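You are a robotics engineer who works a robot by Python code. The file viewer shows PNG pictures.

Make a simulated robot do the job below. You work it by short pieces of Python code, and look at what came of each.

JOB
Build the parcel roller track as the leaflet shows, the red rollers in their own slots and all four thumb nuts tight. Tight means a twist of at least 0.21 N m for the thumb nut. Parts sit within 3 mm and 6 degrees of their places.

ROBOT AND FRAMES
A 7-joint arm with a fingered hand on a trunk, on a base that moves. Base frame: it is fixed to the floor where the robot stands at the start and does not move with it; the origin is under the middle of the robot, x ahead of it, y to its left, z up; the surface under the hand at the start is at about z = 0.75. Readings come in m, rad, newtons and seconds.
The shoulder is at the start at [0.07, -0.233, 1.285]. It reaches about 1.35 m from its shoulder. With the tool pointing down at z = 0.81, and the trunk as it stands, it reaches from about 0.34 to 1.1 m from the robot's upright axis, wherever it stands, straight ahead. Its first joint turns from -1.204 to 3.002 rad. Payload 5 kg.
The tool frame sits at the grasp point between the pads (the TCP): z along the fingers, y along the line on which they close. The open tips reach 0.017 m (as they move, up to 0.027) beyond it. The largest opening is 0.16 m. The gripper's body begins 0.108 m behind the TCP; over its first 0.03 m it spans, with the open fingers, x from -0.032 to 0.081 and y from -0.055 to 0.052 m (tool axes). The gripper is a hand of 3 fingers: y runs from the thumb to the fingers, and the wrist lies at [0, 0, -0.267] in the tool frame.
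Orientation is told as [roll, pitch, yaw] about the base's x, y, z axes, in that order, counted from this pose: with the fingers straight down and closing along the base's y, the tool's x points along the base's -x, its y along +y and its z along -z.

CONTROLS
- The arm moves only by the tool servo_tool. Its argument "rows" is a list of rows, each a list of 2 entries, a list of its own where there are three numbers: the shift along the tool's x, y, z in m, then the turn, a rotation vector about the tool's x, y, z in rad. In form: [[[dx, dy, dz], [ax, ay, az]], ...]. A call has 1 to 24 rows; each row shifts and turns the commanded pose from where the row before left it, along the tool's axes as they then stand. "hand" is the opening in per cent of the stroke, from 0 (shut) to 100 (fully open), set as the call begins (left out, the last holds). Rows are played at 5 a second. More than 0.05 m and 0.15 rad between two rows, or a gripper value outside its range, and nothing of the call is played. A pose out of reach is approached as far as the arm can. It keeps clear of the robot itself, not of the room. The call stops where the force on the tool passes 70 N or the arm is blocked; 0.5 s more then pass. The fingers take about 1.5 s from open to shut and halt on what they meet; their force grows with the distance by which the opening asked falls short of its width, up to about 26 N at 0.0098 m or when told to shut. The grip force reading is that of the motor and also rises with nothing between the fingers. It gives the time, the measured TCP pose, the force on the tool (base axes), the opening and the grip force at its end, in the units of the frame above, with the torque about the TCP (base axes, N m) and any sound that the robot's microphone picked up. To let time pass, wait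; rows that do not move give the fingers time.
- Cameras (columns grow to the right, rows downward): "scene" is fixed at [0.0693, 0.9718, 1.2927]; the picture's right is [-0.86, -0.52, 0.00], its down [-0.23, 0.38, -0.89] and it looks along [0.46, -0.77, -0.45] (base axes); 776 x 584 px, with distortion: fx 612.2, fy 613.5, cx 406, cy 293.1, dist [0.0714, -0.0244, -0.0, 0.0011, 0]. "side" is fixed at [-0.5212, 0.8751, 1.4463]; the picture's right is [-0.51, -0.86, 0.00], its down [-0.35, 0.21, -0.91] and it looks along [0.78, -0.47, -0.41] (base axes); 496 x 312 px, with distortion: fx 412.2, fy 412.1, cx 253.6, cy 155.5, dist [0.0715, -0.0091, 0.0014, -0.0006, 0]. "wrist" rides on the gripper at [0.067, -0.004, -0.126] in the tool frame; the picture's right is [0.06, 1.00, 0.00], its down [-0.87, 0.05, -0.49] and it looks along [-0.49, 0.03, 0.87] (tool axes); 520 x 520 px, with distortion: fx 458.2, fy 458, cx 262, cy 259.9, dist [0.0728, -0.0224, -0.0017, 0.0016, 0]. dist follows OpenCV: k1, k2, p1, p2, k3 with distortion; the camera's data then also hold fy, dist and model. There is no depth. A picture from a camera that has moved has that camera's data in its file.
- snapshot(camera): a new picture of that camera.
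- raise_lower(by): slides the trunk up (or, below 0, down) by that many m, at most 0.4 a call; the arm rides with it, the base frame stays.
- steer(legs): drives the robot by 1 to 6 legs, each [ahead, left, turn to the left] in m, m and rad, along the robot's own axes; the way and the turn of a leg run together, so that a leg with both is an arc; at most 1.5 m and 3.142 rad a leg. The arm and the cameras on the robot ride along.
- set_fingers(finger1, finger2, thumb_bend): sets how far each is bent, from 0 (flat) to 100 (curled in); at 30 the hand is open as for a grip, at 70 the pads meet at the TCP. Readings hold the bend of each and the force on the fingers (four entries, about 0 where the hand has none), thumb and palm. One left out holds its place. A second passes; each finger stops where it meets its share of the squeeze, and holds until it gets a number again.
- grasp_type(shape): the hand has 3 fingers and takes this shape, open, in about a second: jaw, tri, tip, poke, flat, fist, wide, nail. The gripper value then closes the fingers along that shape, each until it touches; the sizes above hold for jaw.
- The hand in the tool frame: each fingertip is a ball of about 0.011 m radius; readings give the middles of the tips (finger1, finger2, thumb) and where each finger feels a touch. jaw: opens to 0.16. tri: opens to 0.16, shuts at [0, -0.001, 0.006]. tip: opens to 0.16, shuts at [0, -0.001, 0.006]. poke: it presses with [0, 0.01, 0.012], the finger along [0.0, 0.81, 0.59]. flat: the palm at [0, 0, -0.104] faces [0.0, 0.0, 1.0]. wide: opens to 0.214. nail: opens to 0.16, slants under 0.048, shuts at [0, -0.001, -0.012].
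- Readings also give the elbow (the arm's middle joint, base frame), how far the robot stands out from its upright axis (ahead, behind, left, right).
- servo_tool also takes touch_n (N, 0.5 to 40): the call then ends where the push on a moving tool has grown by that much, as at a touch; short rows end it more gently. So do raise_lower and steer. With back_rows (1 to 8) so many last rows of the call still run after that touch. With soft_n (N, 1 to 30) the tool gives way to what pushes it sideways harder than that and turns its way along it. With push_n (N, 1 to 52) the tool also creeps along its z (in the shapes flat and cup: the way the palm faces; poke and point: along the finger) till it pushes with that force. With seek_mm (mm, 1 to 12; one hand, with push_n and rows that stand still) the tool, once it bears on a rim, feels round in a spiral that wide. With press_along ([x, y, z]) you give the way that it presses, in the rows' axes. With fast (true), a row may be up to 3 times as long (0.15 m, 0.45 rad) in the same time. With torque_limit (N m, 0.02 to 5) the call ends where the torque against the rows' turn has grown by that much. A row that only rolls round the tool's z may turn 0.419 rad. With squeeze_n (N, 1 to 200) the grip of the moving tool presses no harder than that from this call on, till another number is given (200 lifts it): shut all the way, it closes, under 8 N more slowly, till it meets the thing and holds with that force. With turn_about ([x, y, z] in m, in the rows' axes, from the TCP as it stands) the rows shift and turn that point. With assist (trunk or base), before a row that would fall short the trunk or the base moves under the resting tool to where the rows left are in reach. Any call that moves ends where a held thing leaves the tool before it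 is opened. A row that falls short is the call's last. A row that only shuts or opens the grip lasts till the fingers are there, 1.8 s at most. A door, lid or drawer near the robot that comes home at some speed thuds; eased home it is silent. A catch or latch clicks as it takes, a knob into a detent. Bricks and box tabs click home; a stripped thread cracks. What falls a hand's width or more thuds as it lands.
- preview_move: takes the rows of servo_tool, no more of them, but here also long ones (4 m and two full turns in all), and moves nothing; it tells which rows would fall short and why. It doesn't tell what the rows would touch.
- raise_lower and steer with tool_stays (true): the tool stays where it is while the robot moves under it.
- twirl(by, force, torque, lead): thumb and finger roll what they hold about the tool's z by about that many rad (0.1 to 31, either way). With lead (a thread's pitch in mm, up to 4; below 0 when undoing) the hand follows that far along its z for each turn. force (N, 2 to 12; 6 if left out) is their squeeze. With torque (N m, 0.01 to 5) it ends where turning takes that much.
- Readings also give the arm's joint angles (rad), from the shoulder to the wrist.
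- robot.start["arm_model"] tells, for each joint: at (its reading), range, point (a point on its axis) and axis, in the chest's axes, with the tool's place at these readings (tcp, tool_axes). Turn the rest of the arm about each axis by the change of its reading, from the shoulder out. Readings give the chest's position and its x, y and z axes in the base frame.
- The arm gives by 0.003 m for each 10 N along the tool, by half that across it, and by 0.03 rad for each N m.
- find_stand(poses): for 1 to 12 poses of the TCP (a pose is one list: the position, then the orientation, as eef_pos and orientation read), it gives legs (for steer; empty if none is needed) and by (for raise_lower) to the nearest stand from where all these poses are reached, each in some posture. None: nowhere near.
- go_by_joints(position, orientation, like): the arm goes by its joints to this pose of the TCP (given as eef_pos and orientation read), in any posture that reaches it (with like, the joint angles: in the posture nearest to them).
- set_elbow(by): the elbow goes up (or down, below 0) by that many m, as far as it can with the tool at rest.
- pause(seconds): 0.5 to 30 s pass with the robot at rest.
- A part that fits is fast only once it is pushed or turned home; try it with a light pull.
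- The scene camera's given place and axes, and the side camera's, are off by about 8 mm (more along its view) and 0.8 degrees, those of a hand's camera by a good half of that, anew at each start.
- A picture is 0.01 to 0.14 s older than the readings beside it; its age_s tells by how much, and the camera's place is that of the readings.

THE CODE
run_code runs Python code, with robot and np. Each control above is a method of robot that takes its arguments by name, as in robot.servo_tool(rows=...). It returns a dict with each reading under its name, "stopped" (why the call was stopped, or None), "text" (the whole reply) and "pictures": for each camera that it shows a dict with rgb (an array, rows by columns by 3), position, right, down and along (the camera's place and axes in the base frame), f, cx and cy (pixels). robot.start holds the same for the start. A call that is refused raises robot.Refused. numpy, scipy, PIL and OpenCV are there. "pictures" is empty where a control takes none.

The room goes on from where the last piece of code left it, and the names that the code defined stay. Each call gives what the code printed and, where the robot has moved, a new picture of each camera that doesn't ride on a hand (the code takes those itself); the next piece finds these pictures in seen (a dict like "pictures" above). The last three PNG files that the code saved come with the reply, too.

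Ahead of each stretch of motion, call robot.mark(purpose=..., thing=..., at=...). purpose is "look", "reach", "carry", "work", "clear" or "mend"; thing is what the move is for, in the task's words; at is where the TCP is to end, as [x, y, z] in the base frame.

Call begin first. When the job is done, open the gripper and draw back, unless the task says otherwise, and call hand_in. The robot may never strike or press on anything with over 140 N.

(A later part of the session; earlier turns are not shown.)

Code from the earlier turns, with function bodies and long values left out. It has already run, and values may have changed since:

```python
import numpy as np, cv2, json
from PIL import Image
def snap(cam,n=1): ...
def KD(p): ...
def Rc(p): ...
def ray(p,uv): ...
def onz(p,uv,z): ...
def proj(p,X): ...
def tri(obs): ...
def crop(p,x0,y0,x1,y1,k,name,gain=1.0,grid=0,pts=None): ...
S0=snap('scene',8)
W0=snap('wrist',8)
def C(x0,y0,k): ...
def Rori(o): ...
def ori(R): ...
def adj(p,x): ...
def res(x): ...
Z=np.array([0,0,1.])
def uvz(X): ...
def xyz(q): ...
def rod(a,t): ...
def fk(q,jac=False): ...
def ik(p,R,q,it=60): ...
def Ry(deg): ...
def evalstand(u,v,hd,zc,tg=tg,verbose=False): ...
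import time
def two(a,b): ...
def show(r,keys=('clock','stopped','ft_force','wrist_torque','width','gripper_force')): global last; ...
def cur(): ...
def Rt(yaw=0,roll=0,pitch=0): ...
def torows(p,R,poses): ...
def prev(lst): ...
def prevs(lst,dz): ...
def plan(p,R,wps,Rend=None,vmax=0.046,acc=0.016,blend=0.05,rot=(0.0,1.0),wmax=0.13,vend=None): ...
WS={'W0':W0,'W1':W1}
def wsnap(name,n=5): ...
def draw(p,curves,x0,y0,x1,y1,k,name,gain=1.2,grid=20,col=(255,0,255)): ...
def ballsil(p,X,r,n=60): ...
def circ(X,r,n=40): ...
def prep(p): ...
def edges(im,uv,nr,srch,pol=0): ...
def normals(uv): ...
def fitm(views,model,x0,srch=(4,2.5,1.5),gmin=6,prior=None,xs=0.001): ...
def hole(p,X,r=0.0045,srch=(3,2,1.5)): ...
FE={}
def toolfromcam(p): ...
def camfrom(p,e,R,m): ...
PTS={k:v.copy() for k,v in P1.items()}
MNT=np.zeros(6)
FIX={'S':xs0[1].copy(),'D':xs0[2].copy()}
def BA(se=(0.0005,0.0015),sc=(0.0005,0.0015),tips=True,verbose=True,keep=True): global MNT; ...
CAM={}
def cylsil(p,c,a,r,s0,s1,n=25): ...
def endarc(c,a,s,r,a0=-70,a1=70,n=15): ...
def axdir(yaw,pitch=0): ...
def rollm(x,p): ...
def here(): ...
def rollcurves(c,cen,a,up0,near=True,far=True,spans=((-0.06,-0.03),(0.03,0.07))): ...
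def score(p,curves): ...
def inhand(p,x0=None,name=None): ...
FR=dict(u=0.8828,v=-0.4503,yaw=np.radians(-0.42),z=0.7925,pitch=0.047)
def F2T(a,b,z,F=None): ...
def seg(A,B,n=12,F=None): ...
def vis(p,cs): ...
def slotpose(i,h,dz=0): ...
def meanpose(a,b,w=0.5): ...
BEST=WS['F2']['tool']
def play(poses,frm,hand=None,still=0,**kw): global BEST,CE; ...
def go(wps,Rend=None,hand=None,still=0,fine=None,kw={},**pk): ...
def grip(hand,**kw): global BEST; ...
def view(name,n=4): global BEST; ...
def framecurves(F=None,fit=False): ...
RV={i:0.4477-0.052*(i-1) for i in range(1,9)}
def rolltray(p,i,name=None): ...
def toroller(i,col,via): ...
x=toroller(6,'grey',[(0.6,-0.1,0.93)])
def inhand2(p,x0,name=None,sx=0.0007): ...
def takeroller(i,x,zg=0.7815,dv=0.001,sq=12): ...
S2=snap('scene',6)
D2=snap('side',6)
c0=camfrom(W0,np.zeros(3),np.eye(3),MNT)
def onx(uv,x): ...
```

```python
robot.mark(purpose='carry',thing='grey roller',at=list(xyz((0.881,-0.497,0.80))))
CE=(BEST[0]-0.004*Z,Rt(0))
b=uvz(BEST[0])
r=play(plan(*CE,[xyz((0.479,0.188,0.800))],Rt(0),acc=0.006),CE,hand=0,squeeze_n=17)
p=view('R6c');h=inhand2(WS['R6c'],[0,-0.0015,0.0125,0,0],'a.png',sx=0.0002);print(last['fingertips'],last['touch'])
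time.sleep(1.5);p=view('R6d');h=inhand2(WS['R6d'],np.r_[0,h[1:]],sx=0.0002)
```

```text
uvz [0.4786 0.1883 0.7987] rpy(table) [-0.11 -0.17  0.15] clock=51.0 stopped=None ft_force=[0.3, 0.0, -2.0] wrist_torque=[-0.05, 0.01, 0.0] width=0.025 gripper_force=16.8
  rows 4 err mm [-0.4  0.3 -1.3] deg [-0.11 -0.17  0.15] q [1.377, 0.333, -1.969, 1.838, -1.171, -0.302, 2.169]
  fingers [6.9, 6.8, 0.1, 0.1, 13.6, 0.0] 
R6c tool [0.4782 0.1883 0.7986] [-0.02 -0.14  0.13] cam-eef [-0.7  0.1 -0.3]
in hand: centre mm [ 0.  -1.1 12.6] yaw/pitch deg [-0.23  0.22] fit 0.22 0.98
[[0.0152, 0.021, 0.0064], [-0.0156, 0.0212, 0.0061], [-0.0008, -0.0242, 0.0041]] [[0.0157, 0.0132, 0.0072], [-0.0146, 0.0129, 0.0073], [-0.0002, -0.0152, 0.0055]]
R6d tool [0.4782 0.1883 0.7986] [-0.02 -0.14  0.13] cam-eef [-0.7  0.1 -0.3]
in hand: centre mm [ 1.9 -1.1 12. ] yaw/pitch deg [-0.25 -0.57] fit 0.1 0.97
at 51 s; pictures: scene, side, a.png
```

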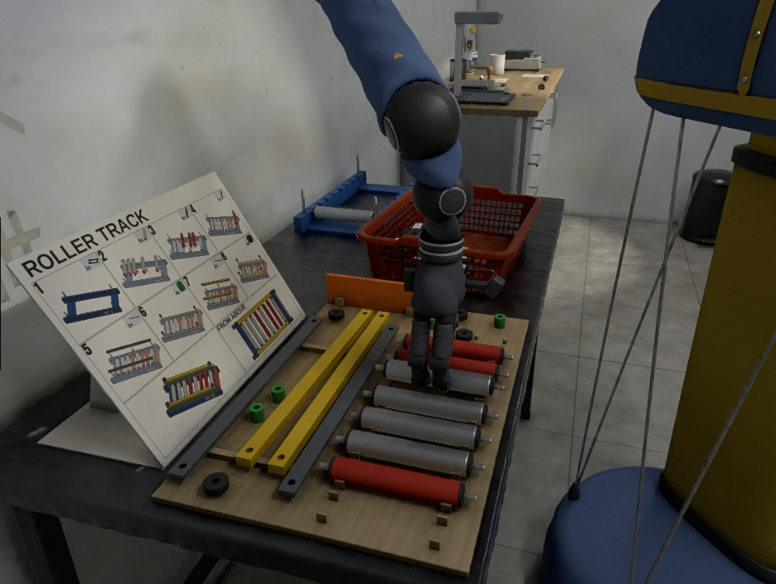

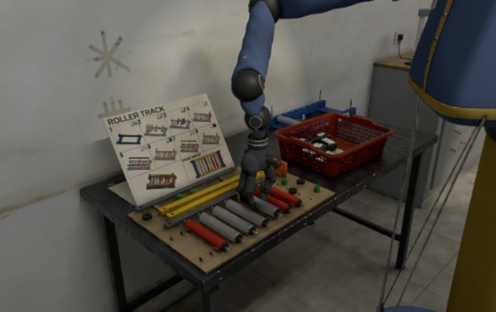

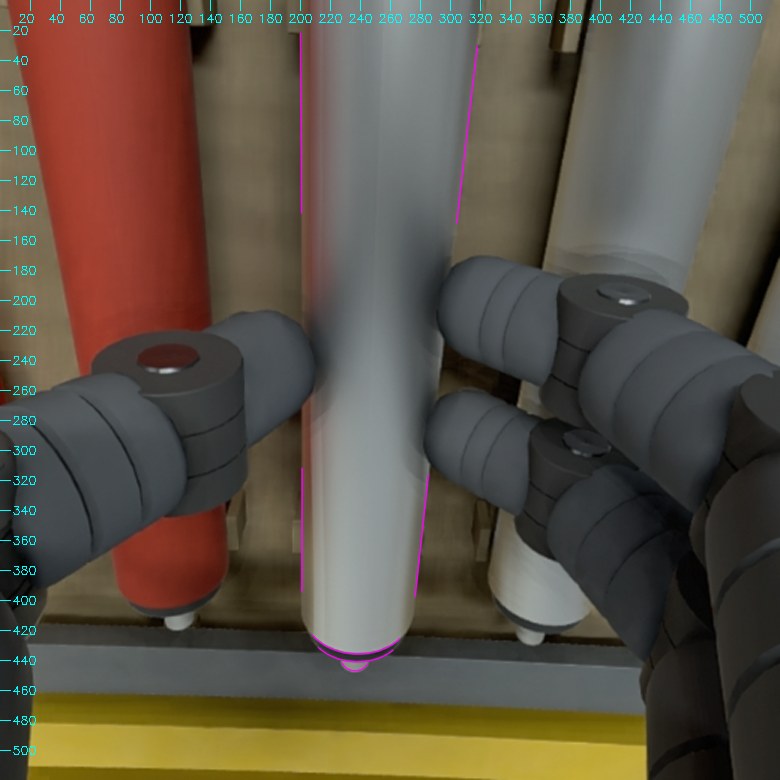

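```python
def inhand2(p,x0,name=None,wide=True):
    """roller in the tool frame; its place along the axis is taken as known"""
    c=camfrom(p,np.zeros(3),np.eye(3),MNT);c['fl']=prep(p);x0=np.array(x0,float)
    def m(y,c):
        a=np.array([-1,y[2]*10,y[3]*10]);a/=np.linalg.norm(a);return rollcurves(c,np.r_[x0[0],y[:2]],a,np.array([0,0,-1.]),near=False)
    y0=x0[1:]
    cand=sorted([(-score(c,m(y0+[dy,dz,0,dp],c)),dy,dz,dp) for dp in (-.002,0,.002) for dy in np.arange(-3,3.1,0.5)*1e-3 for dz in (-.002,-.001,0,.001,.002,.004)])[:4]
    sol=[fitm(c,m,y0+[dy,dz,0,dp],(3,2,1.5),gmin=3) for _,dy,dz,dp in cand]
    y,e,fr=max(sol,key=lambda s:score(c,m(s[0],c)));x=np.r_[x0[0],y]
    print('in hand: centre mm',np.round(x[:3]*1000,2),'yaw/pitch deg',np.round(np.degrees(x[3:]*10),2),'far tip z',round(1000*(x[2]+0.97*x[4]),2),'fit',round(e,2),round(fr,2))
    if name: draw(c,[proj(c,k) for k in m(y,c)],0,0,520,520,1.5,name)
    return x
h=inhand2(WS['R6d'],[0,-0.0011,0.0126,0,0])
r=show(robot.pause(seconds=2));print(r['mean force'],r['fingertips'],r['touch'])
p=view('R6e');h=inhand2(WS['R6e'],h)
```

```text
in hand: centre mm [ 0.   -1.1  12.62] yaw/pitch deg [-0.23  0.22] far tip z 12.99 fit 0.25 0.98
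uvz [0.4787 0.1881 0.7989] rpy(table) [-0.11 -0.17  0.15] clock=53.0 stopped=None ft_force=[0.8, -0.3, -1.8] wrist_torque=[0.02, -0.03, 0.0] width=0.025 gripper_force=17.2
[-0.22, -0.04, -2.05] [[0.0152, 0.021, 0.0064], [-0.0156, 0.0212, 0.0061], [-0.0008, -0.0242, 0.0041]] [[0.0147, 0.0129, 0.0065], [-0.0149, 0.0125, 0.0076], [0.0001, -0.0155, 0.0063]]
R6e tool [0.4783 0.1881 0.7988] [-0.04 -0.14  0.14] cam-eef [-0.8  0.  -0.3]
in hand: centre mm [ 0.   -1.11 12.59] yaw/pitch deg [-0.24  0.27] far tip z 13.04 fit 0.21 0.99
at 53 s; pictures: scene, side
```

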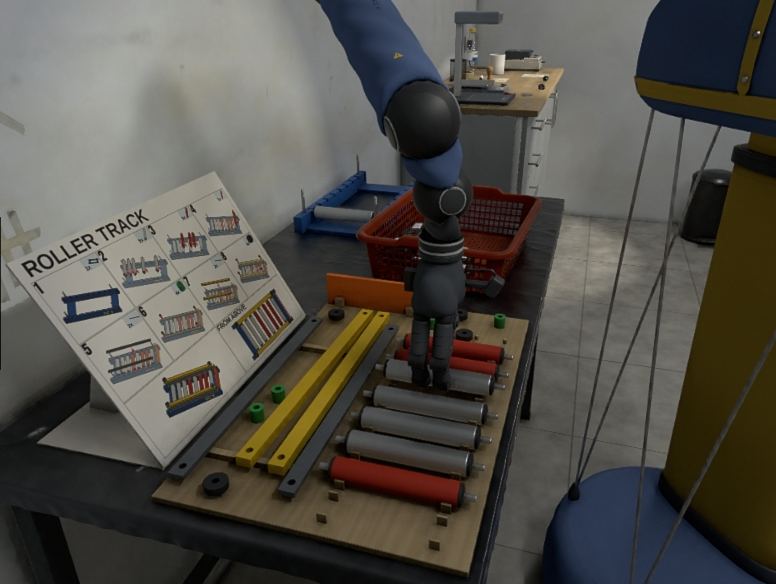

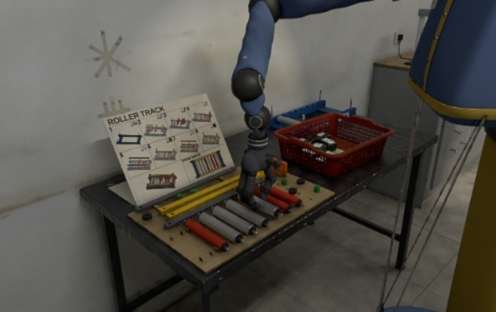

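```python
SEAT=-0.006
def align(a,b):
    v=np.cross(a,b);s=np.linalg.norm(v);return np.eye(3) if s<1e-9 else rod(v/s,np.arctan2(s,a@b))
def slotpose(i,h,dz=0,roll=0,kp=0.5):
    c=F2T(0,-(i-1)*FR['pitch'],SEAT+dz);R=Rt(np.degrees(FR['yaw']),roll)
    a=np.array([-1,h[3]*10,h[4]*10*kp]);a/=np.linalg.norm(a);R=align(R@a,axdir(FR['yaw']))@R
    return c-uvz(R@h[:3]),R
def check(wps,R,**pk):
    rows=torows(*CE,plan(*CE,[xyz(w) for w in wps],R,**pk))
    if len(rows)>24:
        ps=plan(*CE,[xyz(w) for w in wps],R,**pk);rows=torows(*CE,ps[1::2]+ps[-1:])
    t=robot.preview_move(rows=rows)['text'].split('\n')[0];print('preview:',t);return t.startswith('every')
def carry(i,h,roll,col):
    t,R=slotpose(i,h,0.02,roll);b=uvz(BEST[0]);robot.mark(purpose='carry',thing=col+' roller',at=list(xyz(t-[0,0,0.02])))
    wps=[(b[0]+0.01,b[1]-0.01,0.915)]+([(0.62,0.0,0.917)] if b[1]>0.25 else [])+[(t[0],t[1],0.915),t]
    pk=dict(acc=0.012,vmax=0.048,blend=[0.08]+[0.2]*(len(wps)-3)+[0.05],rot=(0.35,0.93))
    if not check(wps,R,**pk): return h
    r=go(wps,R,**pk)
    if r['stopped']: return h
    p=view(f'S{i}a');h=inhand2(WS[f'S{i}a'],h);draw(p,vis(p,framecurves()),0,0,520,520,2,'a.png',1.4)
    e,R=BEST;c=uvz(e+R@h[:3]);print('roller centre minus seat',np.round(1000*(c-F2T(0,-(i-1)*FR['pitch'],SEAT)),1));return h
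h=carry(2,h,18,'grey')
```

```text
preview: every row is in reach
uvz [ 0.6266 -0.0629  0.9132] rpy(table) [1.2  0.11 0.21] clock=55.7 stopped=stopped in row 12: the held thing left the tool; the commanded pose is now the measured one ft_force=[0.0, 0.5, -0.2] wrist_torque=[-0.04, -0.08, -0.01] width=0.0027 gripper_force=0.0
  rows 24 err mm [-254.1  436.7   92.4] deg [-16.8    0.33   0.49] q [1.607, 0.93, -2.049, 2.204, -1.169, -0.251, 1.902]
  fingers [0.0, 0.0, 0.1, 0.0, 0.0, 0.1]
at 56 s; pictures: scene, side
```

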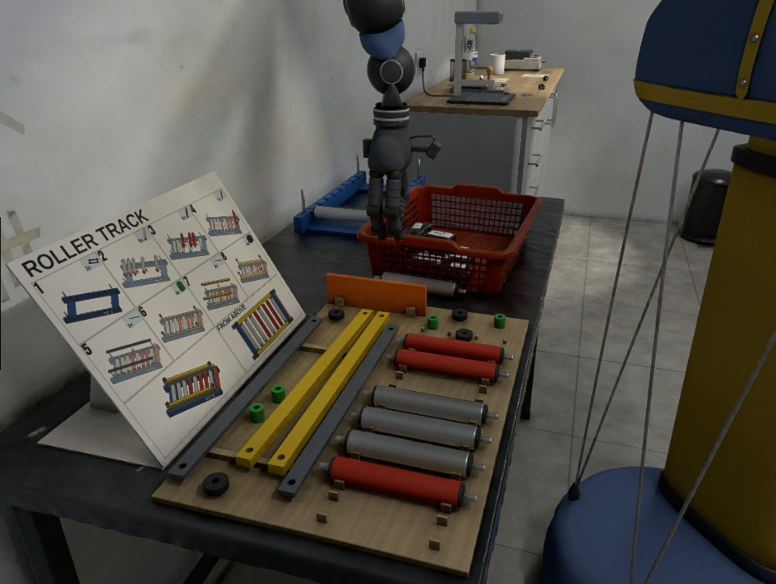

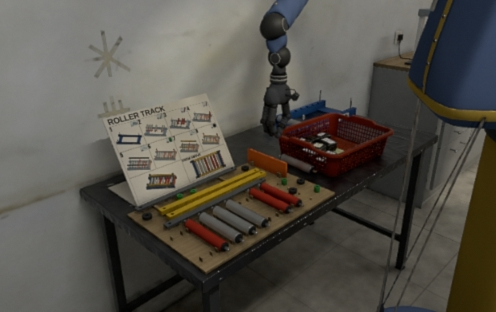

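```python
print(last['text'])
S3=snap('scene',8);D3=snap('side',8);p=view('M1',5)
crop(S3,310,220,540,350,6,'a.png',1.7,10);crop(D3,235,120,345,200,11,'b.png',1.7,10);crop(p,0,0,520,520,2,'c.png',1.4,20)
```

```text
clock: 55.7
eef_pos: [0.6226, 0.0949, 0.9132]
orientation: [0.021, 0.002, 0.255]
ft_force: [0.0, 0.5, -0.2]
wrist_torque: [-0.04, -0.08, -0.01]
width: 0.0027
gripper_force: 0.0
shape: jaw
bend: [70.0, 70.0, 69.0]
finger forces: [0.0, 0.0, 0.1, 0.0, 0.0, 0.1]
fingertips: [[0.015, 0.0115, 0.0058], [-0.0148, 0.0111, 0.0061], [0.0001, -0.0115, 0.0038]]
joint angles: [1.607, 0.93, -2.049, 2.204, -1.169, -0.251, 1.902]
elbow: [0.8589, -0.2293, 1.4387]
joints allow a turn about the tool's z of: [1.047, -4.887]
trunk travel left (down, up): [-0.836, 0.104]
robot x, y, heading: [0.0685, -0.1865, 0.94]
stands out: [0.645, 0.28, 0.28, 0.759]
chest position: [0.0746, -0.1839, 1.4415]
chest axes: [[0.5902, 0.8072, -0.0055], [-0.8072, 0.5902, 0.0027], [0.0054, 0.0029, 1.0]]
stopped in row 12: the held thing left the tool; the commanded pose is now the measured one
M1 tool [ 0.6267 -0.063   0.9134] [1.17 0.13 0.23] cam-eef [ 0.  -0.2  0.4]
at 56 s; pictures: a.png, b.png, c.png
```

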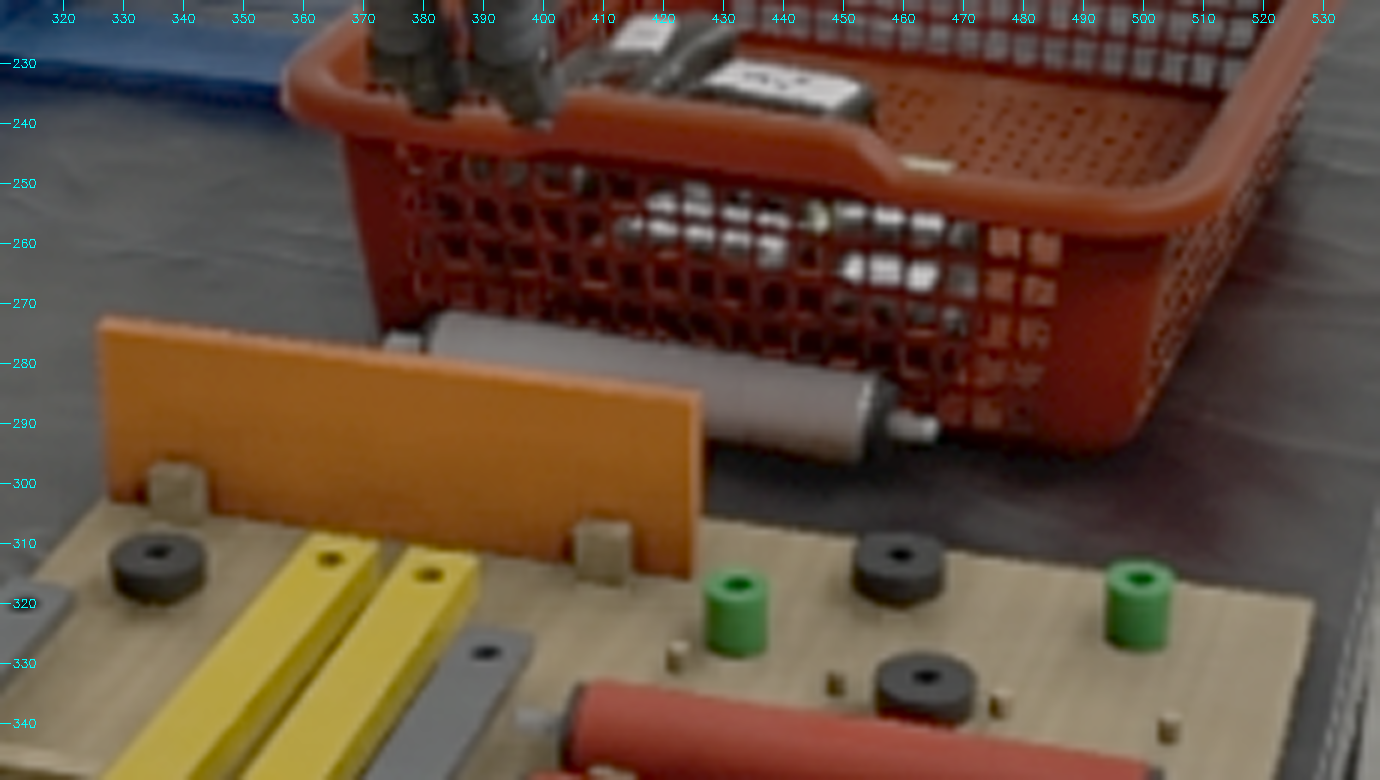

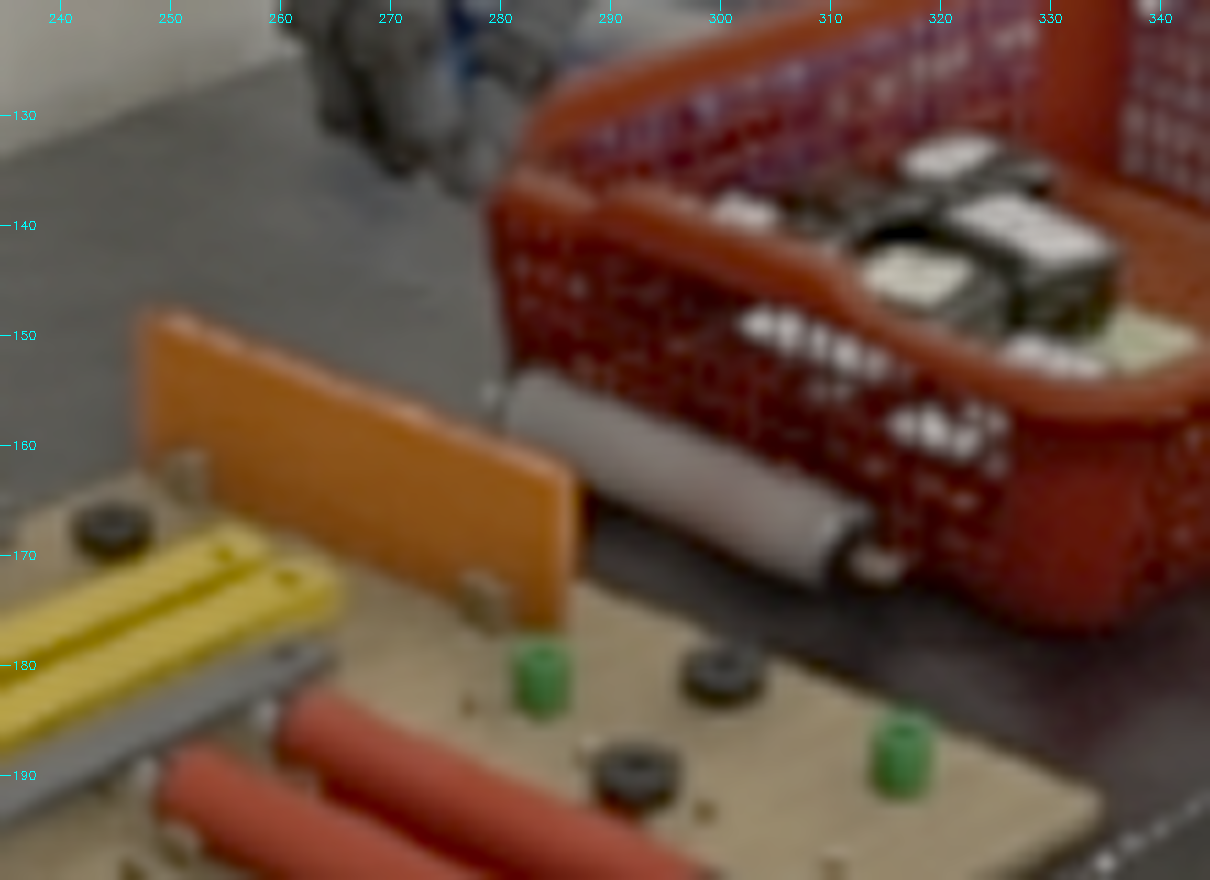

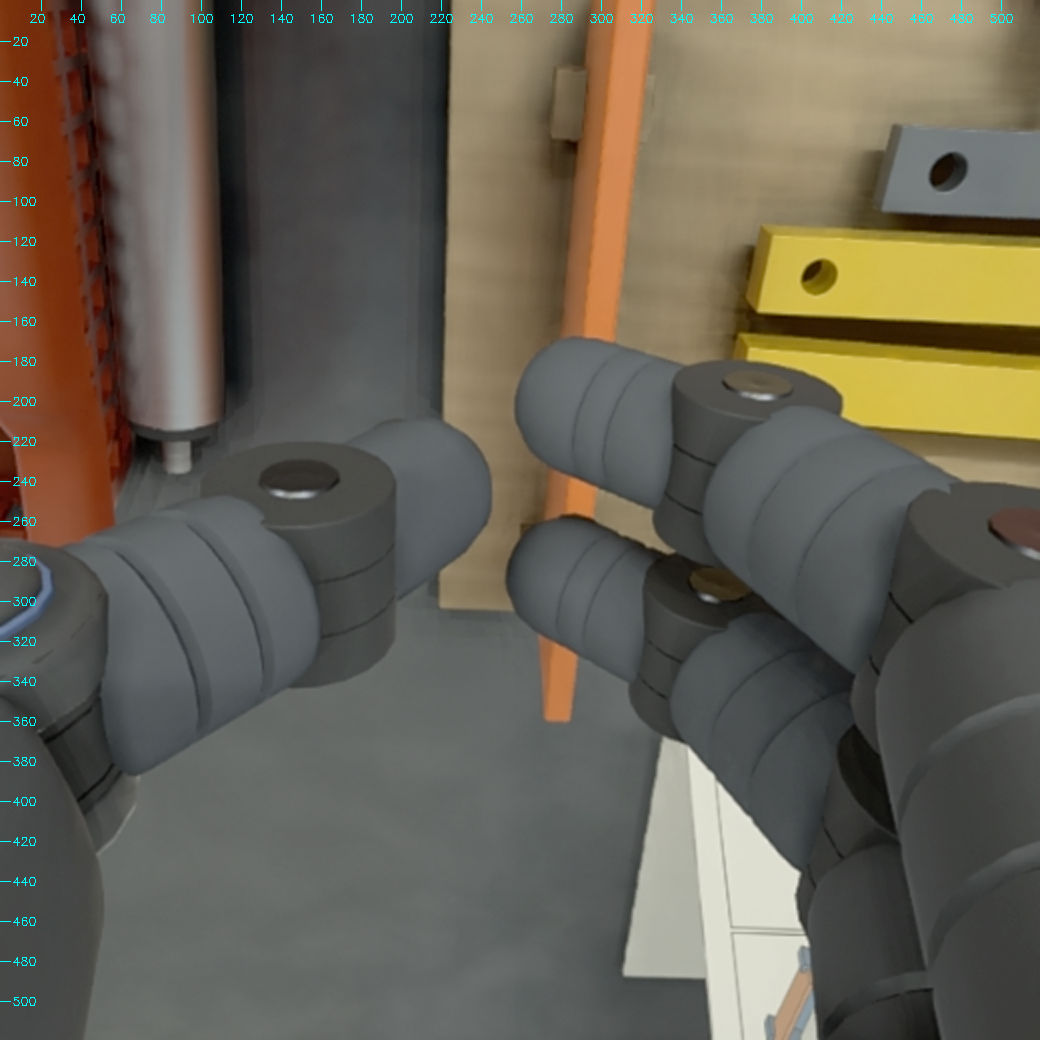

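```python
S3c=adj(S3,FIX['S']);D3c=adj(D3,FIX['D'])
print('far tip',uvz(onz(p,(87.5,235),0.769)),'tube right edge',uvz(onz(p,(108,10),0.77)),uvz(onz(p,(111,200),0.77)))
print('near tip',uvz(tri([(S3c,(465.3,290.6)),(D3c,(316,171.3))])[0]))
def m(x,p): return rollcurves(p,xyz([x[0],x[1],x[3]]),axdir(x[2]*10),Z,near=False,spans=((-0.03,0.07),))
t0=uvz(onz(p,(87.5,235),0.768))
xm,e,fr=fitm(p,m,[t0[0]-0.097,t0[1]+0.002,-0.002,0.765],(6,4,3,2,1.5),gmin=3,prior=[1,1,1,0.0003]);print(xm,np.degrees(xm[2]*10),e,fr)
draw(p,[proj(p,c) for c in m(xm,p)],0,0,260,300,4,'a.png',1.5)
for z in (0.845,0.855,0.865):print(z,'rim edge',uvz(onz(p,(27,5),z)),uvz(onz(p,(42,130),z)),uvz(onz(p,(55,250),z)))
print('foot',uvz(onz(p,(51,30),0.752)),uvz(onz(p,(62,210),0.752)),uvz(onz(S3c,(476,293),0.75)))
print('rim from scene+side', uvz(tri([(S3c,(403.5,235)),(D3c,(291,136.5))])[0]),uvz(tri([(S3c,(451,240.5)),(D3c,(310,143.5))])[0]))
# what else changed?
df_=np.abs(S3['rgb'].astype(float)*S0['rgb'][330:580,150:280].mean()/S3['rgb'][330:580,150:280].mean()-S0['rgb']).sum(2)
Image.fromarray(np.clip(df_*3,0,255).astype(np.uint8)).save('b.png')
for k in ('stripA_R','railA_R'):
    uv,rr,e=hole(p,PTS[k],srch=(4,2,1.5));print(k,uvz(onz(p,uv,PTS[k][2]))-uvz(PTS[k]),rr)
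```

```text
far tip [ 0.6967 -0.1619  0.769 ] tube right edge [ 0.5713 -0.1357  0.77  ] [ 0.6716 -0.1448  0.77  ]
near tip [ 0.5047 -0.1501  0.7653]
[ 0.6011 -0.1555 -0.0074  0.7649] -4.218486117757107 0.21557439646090115 0.9852941176470589
0.845 rim edge [ 0.569  -0.1438  0.845 ] [ 0.6119 -0.1465  0.845 ] [ 0.6663 -0.1501  0.845 ]
0.855 rim edge [ 0.5686 -0.1397  0.855 ] [ 0.6092 -0.1423  0.855 ] [ 0.6607 -0.1457  0.855 ]
0.865 rim edge [ 0.5681 -0.1356  0.865 ] [ 0.6065 -0.1381  0.865 ] [ 0.6551 -0.1413  0.865 ]
foot [ 0.5838 -0.1713  0.752 ] [ 0.6881 -0.1819  0.752 ] [ 0.4875 -0.1763  0.75  ]
rim from scene+side [ 0.6334 -0.1555  0.8665] [ 0.5359 -0.1459  0.8689]
stripA_R [-0.0004  0.001   0.    ] 0.004713511036757342
railA_R [-0.0001  0.0009  0.    ] 0.004760199604409023
at 56 s; pictures: a.png, b.png
```

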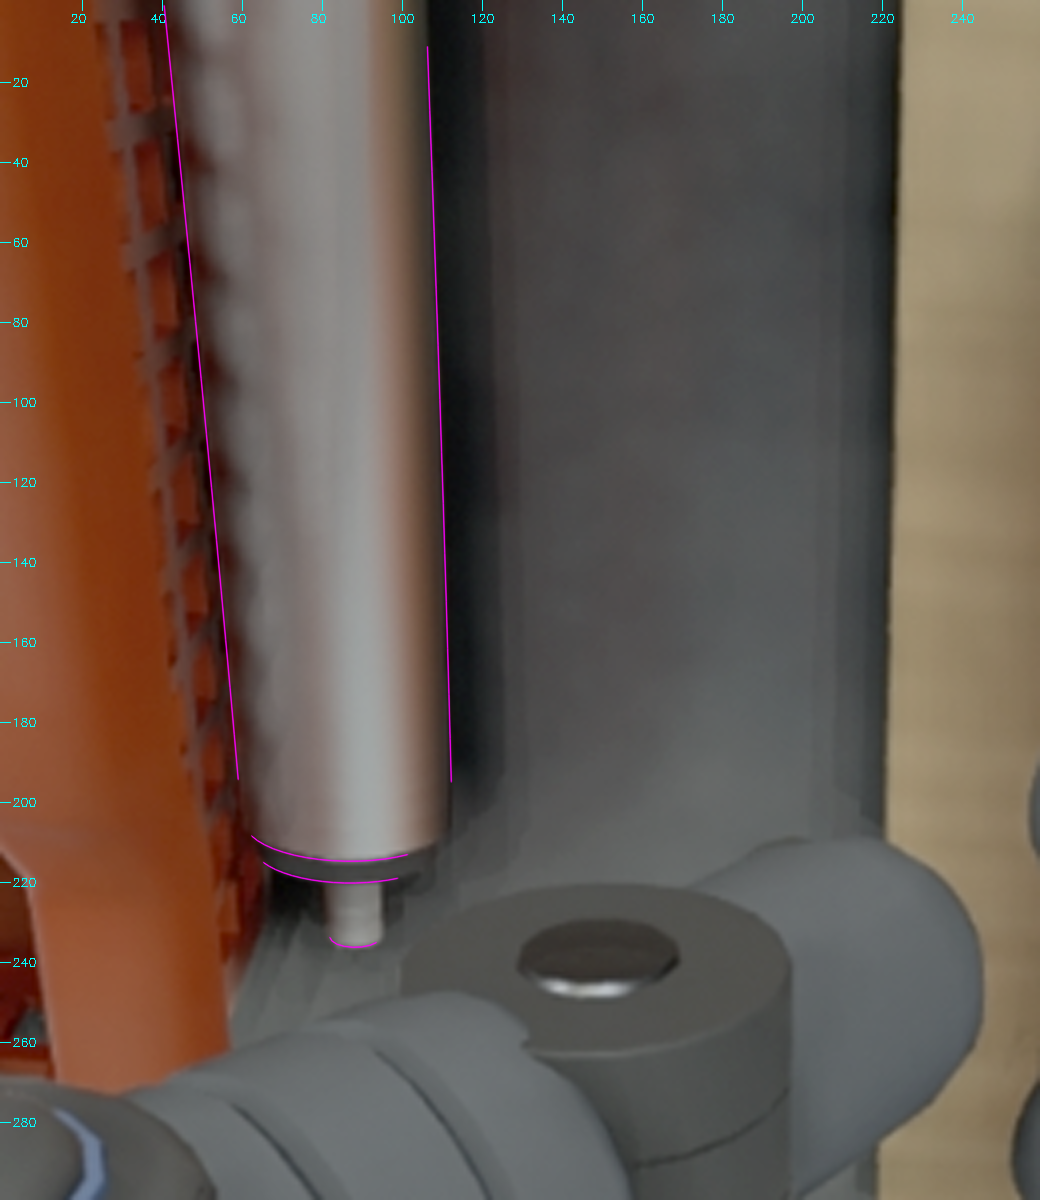

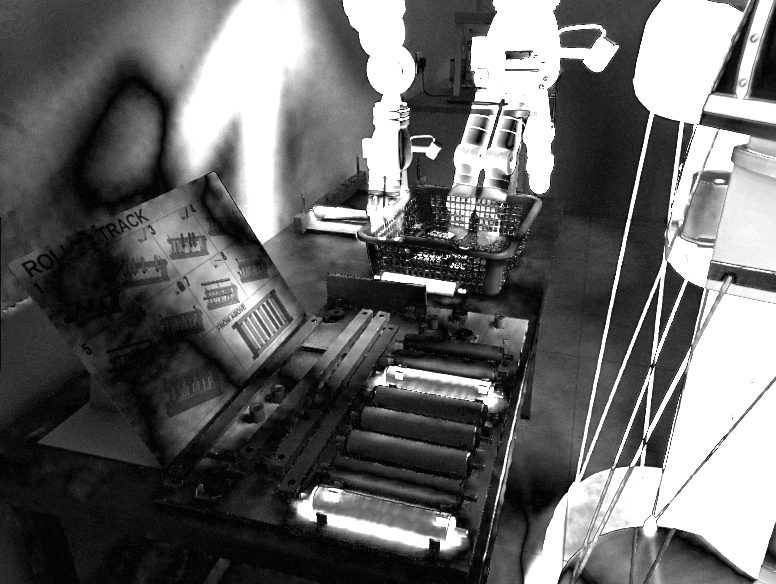

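```python
ya=xm[2]*10;am_=np.array([np.cos(ya),np.sin(ya),0]);bm_=np.array([-np.sin(ya),np.cos(ya),0]);cm=np.array([xm[0],xm[1],0.765])
Rp=rod(xyz(am_),np.radians(-30))@Rt(90+np.degrees(ya))
thumb=np.array([0,-0.0115,0.004])
def pushpose(s): return cm+am_*(-0.081-0.0117+s)+bm_*0.0145+[0,0,0.007]-uvz(Rp@thumb)
zt=uvz(Rp[:,2]);t0=pushpose(-0.018);print(t0,zt)
wps=[t0-zt*0.15,t0-zt*0.035]
pk=dict(acc=0.012,blend=0.04,rot=(0,0.75))
ps=plan(*CE,[xyz(w) for w in wps],Rp,**pk)+[(xyz(t0),Rp),(xyz(pushpose(0.2)),Rp),(xyz(pushpose(0.2)-zt*0.15),Rp)]
print(len(ps),robot.preview_move(rows=torows(*CE,ps))['text'])
for p_,R_ in ps:print(uvz(p_).round(3),'cam',uvz(p_+R_@[0.07,0,-0.126]).round(3))
```

```text
[ 0.4804 -0.1301  0.7755] [-0.0368 -0.4986 -0.866 ]
23 every row is in reach
fingertips at the last pose, as now bent (base frame): [[0.691, 0.085, 0.909], [0.686, 0.111, 0.894], [0.711, 0.103, 0.903]]
[ 0.624 -0.063  0.913] cam [ 0.555 -0.066  1.04 ]
[ 0.617 -0.062  0.913] cam [ 0.551 -0.068  1.04 ]
[ 0.607 -0.062  0.912] cam [ 0.544 -0.07   1.041]
[ 0.593 -0.061  0.911] cam [ 0.535 -0.072  1.043]
[ 0.578 -0.06   0.911] cam [ 0.526 -0.073  1.044]
[ 0.564 -0.06   0.91 ] cam [ 0.517 -0.074  1.045]
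[ 0.549 -0.059  0.909] cam [ 0.509 -0.074  1.047]
[ 0.534 -0.058  0.908] cam [ 0.5   -0.073  1.047]
[ 0.52  -0.057  0.907] cam [ 0.492 -0.071  1.048]
[ 0.505 -0.058  0.903] cam [ 0.484 -0.07   1.045]
[ 0.494 -0.062  0.895] cam [ 0.478 -0.071  1.038]
[ 0.487 -0.068  0.884] cam [ 0.477 -0.074  1.028]
[ 0.484 -0.075  0.871] cam [ 0.48  -0.077  1.015]
[ 0.484 -0.082  0.859] cam [ 0.484 -0.08   1.003]
[ 0.483 -0.09   0.846] cam [ 0.484 -0.087  0.99 ]
[ 0.483 -0.097  0.833] cam [ 0.483 -0.095  0.977]
[ 0.482 -0.104  0.821] cam [ 0.483 -0.101  0.965]
[ 0.482 -0.109  0.813] cam [ 0.482 -0.106  0.957]
[ 0.482 -0.112  0.808] cam [ 0.482 -0.109  0.952]
[ 0.482 -0.113  0.806] cam [ 0.482 -0.11   0.95 ]
[ 0.48  -0.13   0.775] cam [ 0.481 -0.128  0.92 ]
[ 0.698 -0.146  0.775] cam [ 0.698 -0.144  0.92 ]
[ 0.703 -0.071  0.905] cam [ 0.704 -0.069  1.049]
at 56 s; pictures: scene, side
```

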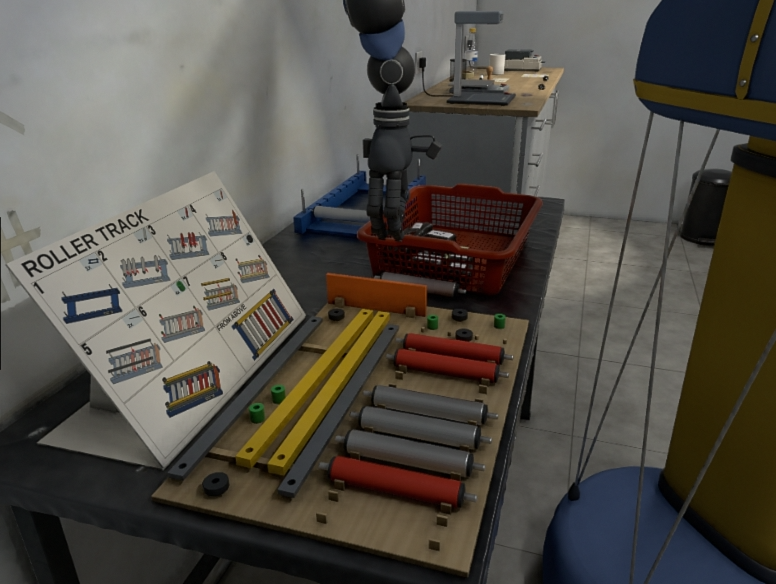

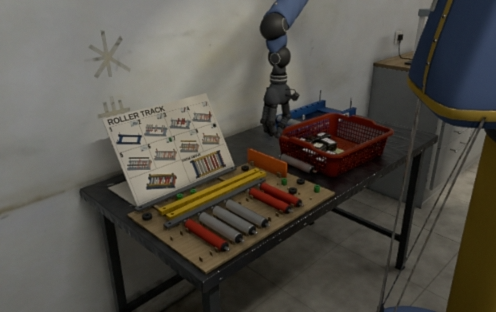

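```python
robot.mark(purpose='mend',thing='grey roller',at=list(xyz(pushpose(0.19))))
r=go(wps,Rp,acc=0.012,blend=0.04,rot=(0,0.7))
p=view('M2');draw(p,vis(p,rollcurves(p,xyz(cm),xyz(am_),Z,spans=((-0.077,0.07),))+[endarc(xyz(cm),xyz(am_),-0.097,0.004,-180,180),endarc(xyz(cm),xyz(am_),-0.081,0.0135,-180,180,30)]),0,0,520,520,2,'a.png',1.5)
```

```text
uvz [ 0.4796 -0.1149  0.8066] rpy(table) [ 0.   29.85 85.98] clock=60.1 stopped=None ft_force=[0.1, -0.8, -0.2] wrist_torque=[0.0, 0.0, -0.02] width=0.0 gripper_force=17.3
  rows 21 err mm [-2.1 -2.2  0.8] deg [ 0.15 -0.01  0.2 ] q [1.517, 0.391, -2.332, 2.08, -1.253, -0.024, 0.834]
  fingers [0.1, 0.0, 0.1, 0.0, 0.1, 0.1] 
M2 tool [ 0.48   -0.1151  0.8068] [-0.01 29.92 86.  ] cam-eef [ 0.8 -0.5  0.3]
at 60 s; pictures: scene, side, a.png
```

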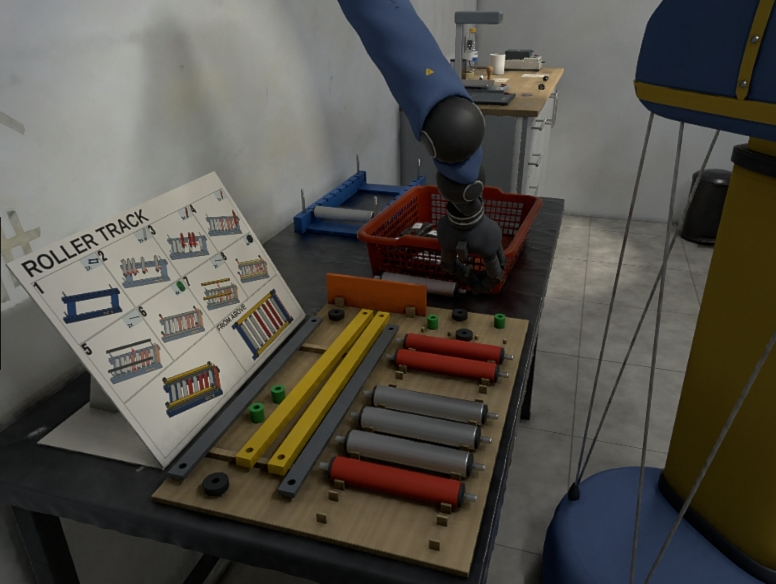

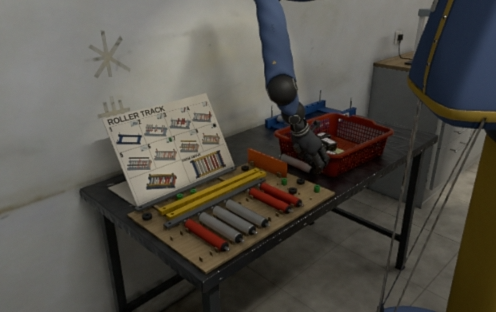

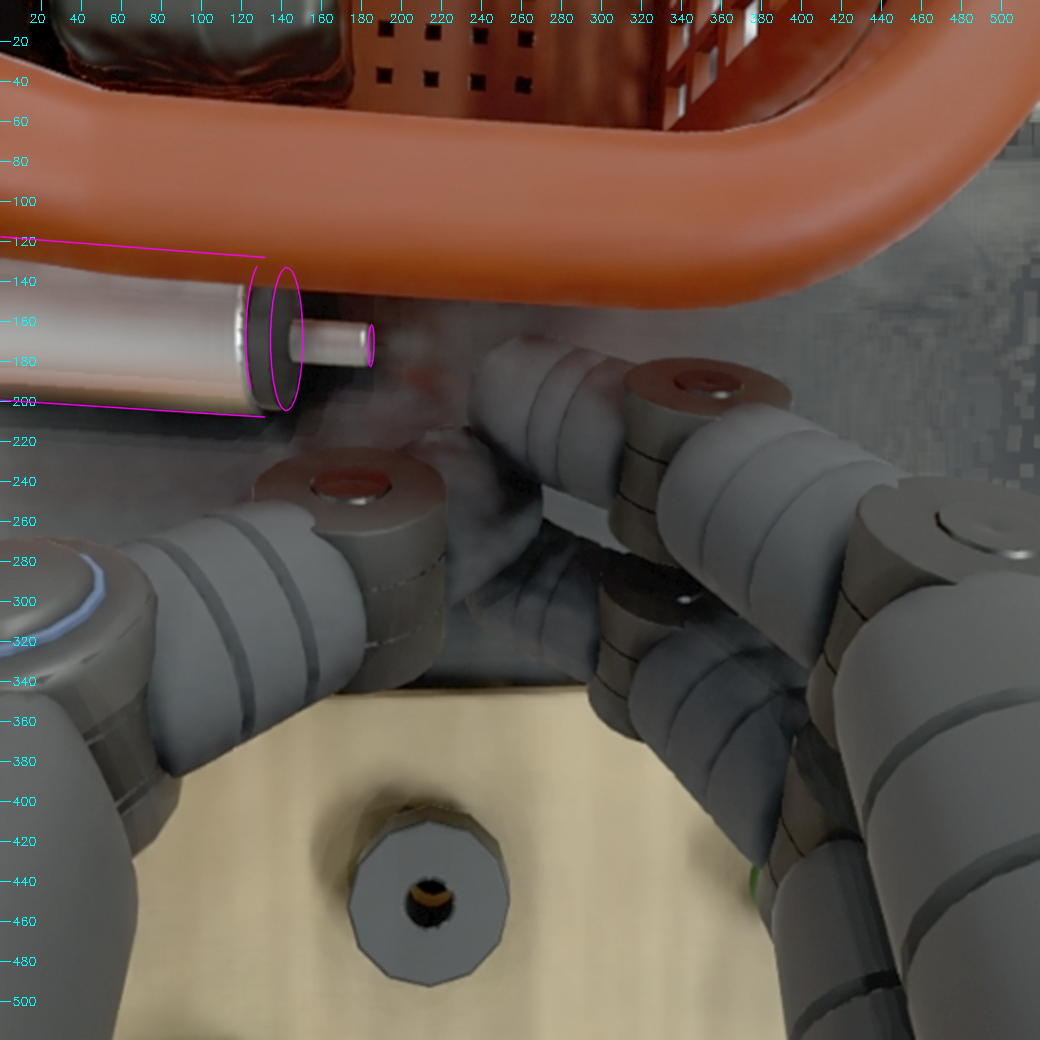

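```python
print(last['fingertips'],[uvz(onz(p,(260,149),z)) for z in (0.84,0.85)],[uvz(onz(p,(20,131),z)) for z in (0.84,0.85)])
uv,rr,e=hole(p,PTS['nut4'],0.004,(6,3,2));print('nut4',uvz(onz(p,uv,PTS['nut4'][2])),rr);FE['M2']={'nut4':(uv,0.4)}
thumb=np.array(last['fingertips'][2]);thumb[0]=0
r=go([pushpose(-0.013),pushpose(0.07)],Rp,acc=0.008,vmax=0.012,blend=0.006,fine=True,kw=dict(touch_n=9))
p=view('M3');crop(p,0,0,520,520,2,'a.png',1.5,20);print(last.get('touch'))
```

```text
[[0.0147, 0.0052, 0.0059], [-0.0147, 0.0044, 0.0055], [0.0, -0.0052, 0.0032]] [array([ 0.4776, -0.1385,  0.84  ]), array([ 0.478 , -0.1361,  0.85  ])] [array([ 0.5306, -0.1426,  0.84  ]), array([ 0.5259, -0.1398,  0.85  ])]
nut4 [ 0.4944 -0.0436  0.7734] 0.004274773201600745
uvz [ 0.51   -0.1306  0.7744] rpy(table) [ 0.11 29.62 85.98] clock=63.2 stopped=stopped in row 7: the force on the tool changed by as much as was asked; the commanded pose now lies on the row's line, as far along as the tool got ft_force=[-1.4, 1.7, 4.4] wrist_torque=[0.08, 0.02, -0.03] width=0.0 gripper_force=16.8
  rows 12 err mm [-64.4   6.8  -0.4] deg [0.38 0.07 0.14] q [1.487, 0.435, -2.361, 2.018, -1.232, -0.061, 0.742]
  fingers [0.0, 0.1, 0.0, 0.0, 0.1, 0.0] 
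M3 tool [ 0.5102 -0.131   0.775 ] [ 0.06 29.67 86.01] cam-eef [ 0.3 -0.7  1.1]
None
at 63 s; pictures: scene, side, a.png
```

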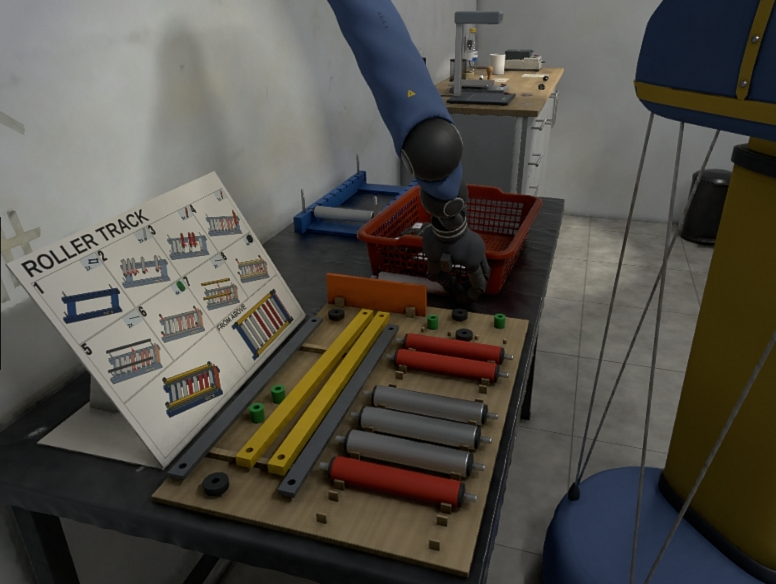

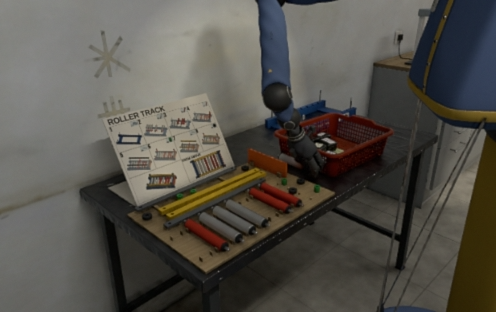

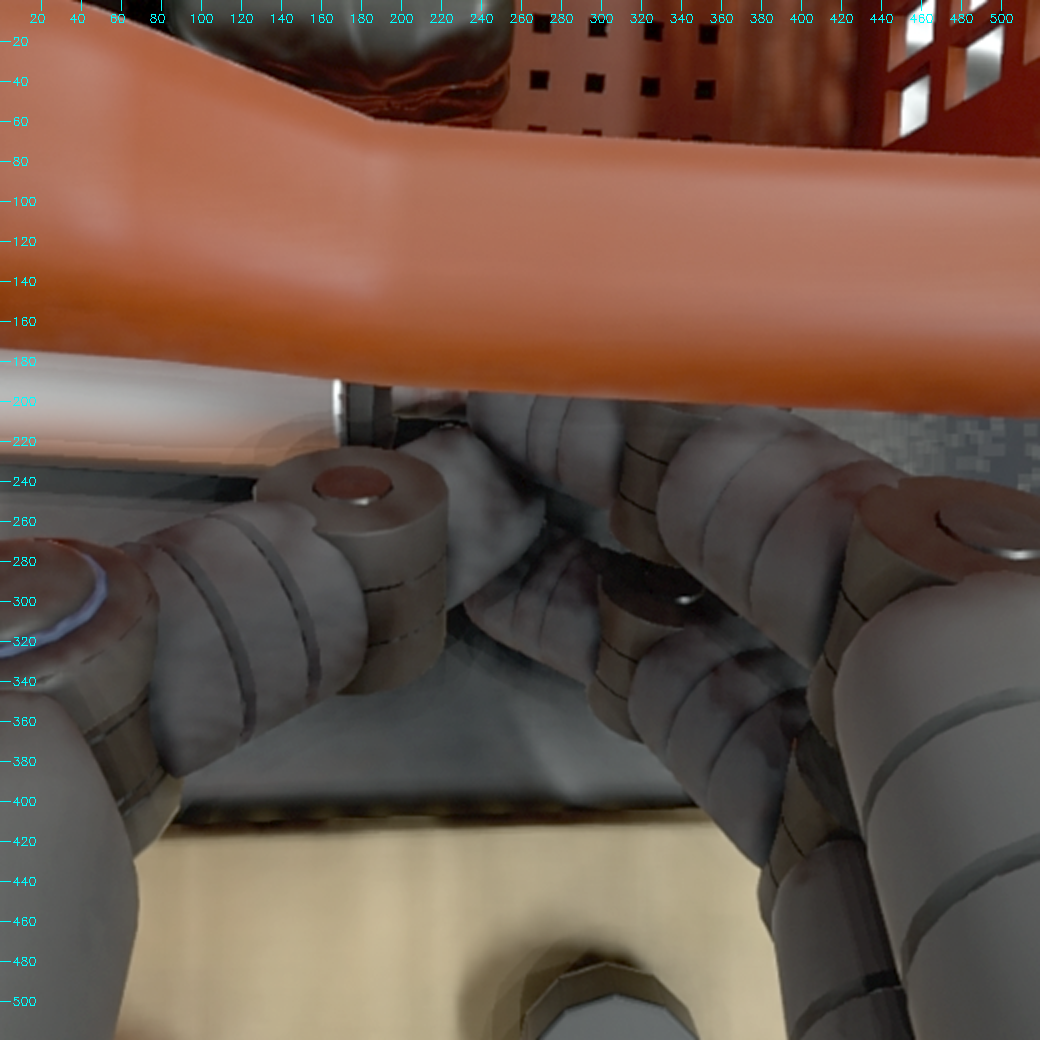

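```python
dz=np.array([0,-0.0005,0.0028])
r=go([pushpose(0.008)+dz,pushpose(0.09)+dz],Rp,acc=0.006,vmax=0.012,blend=0.003,fine=True,kw=dict(touch_n=9))
p=view('M4');crop(p,0,0,520,520,2,'a.png',1.5,20);print(last.get('touch'))
```

```text
uvz [ 0.5926 -0.141   0.776 ] rpy(table) [ 0.   30.14 85.47] clock=67.2 stopped=None ft_force=[-0.6, -0.2, -0.3] wrist_torque=[0.04, 0.01, 0.03] width=0.0 gripper_force=14.5
  rows 9 err mm [-1.7 -1.6 -1.6] deg [-0.14  0.01 -0.31] q [1.532, 0.508, -2.395, 1.913, -1.227, -0.021, 0.567]
  fingers [0.1, 0.0, 0.0, 0.0, 0.0, 0.1] 
M4 tool [ 0.5928 -0.1413  0.7763] [ 0.01 30.19 85.52] cam-eef [ 0.4 -0.5  0.7]
None
at 70 s; pictures: scene, side, a.png
```

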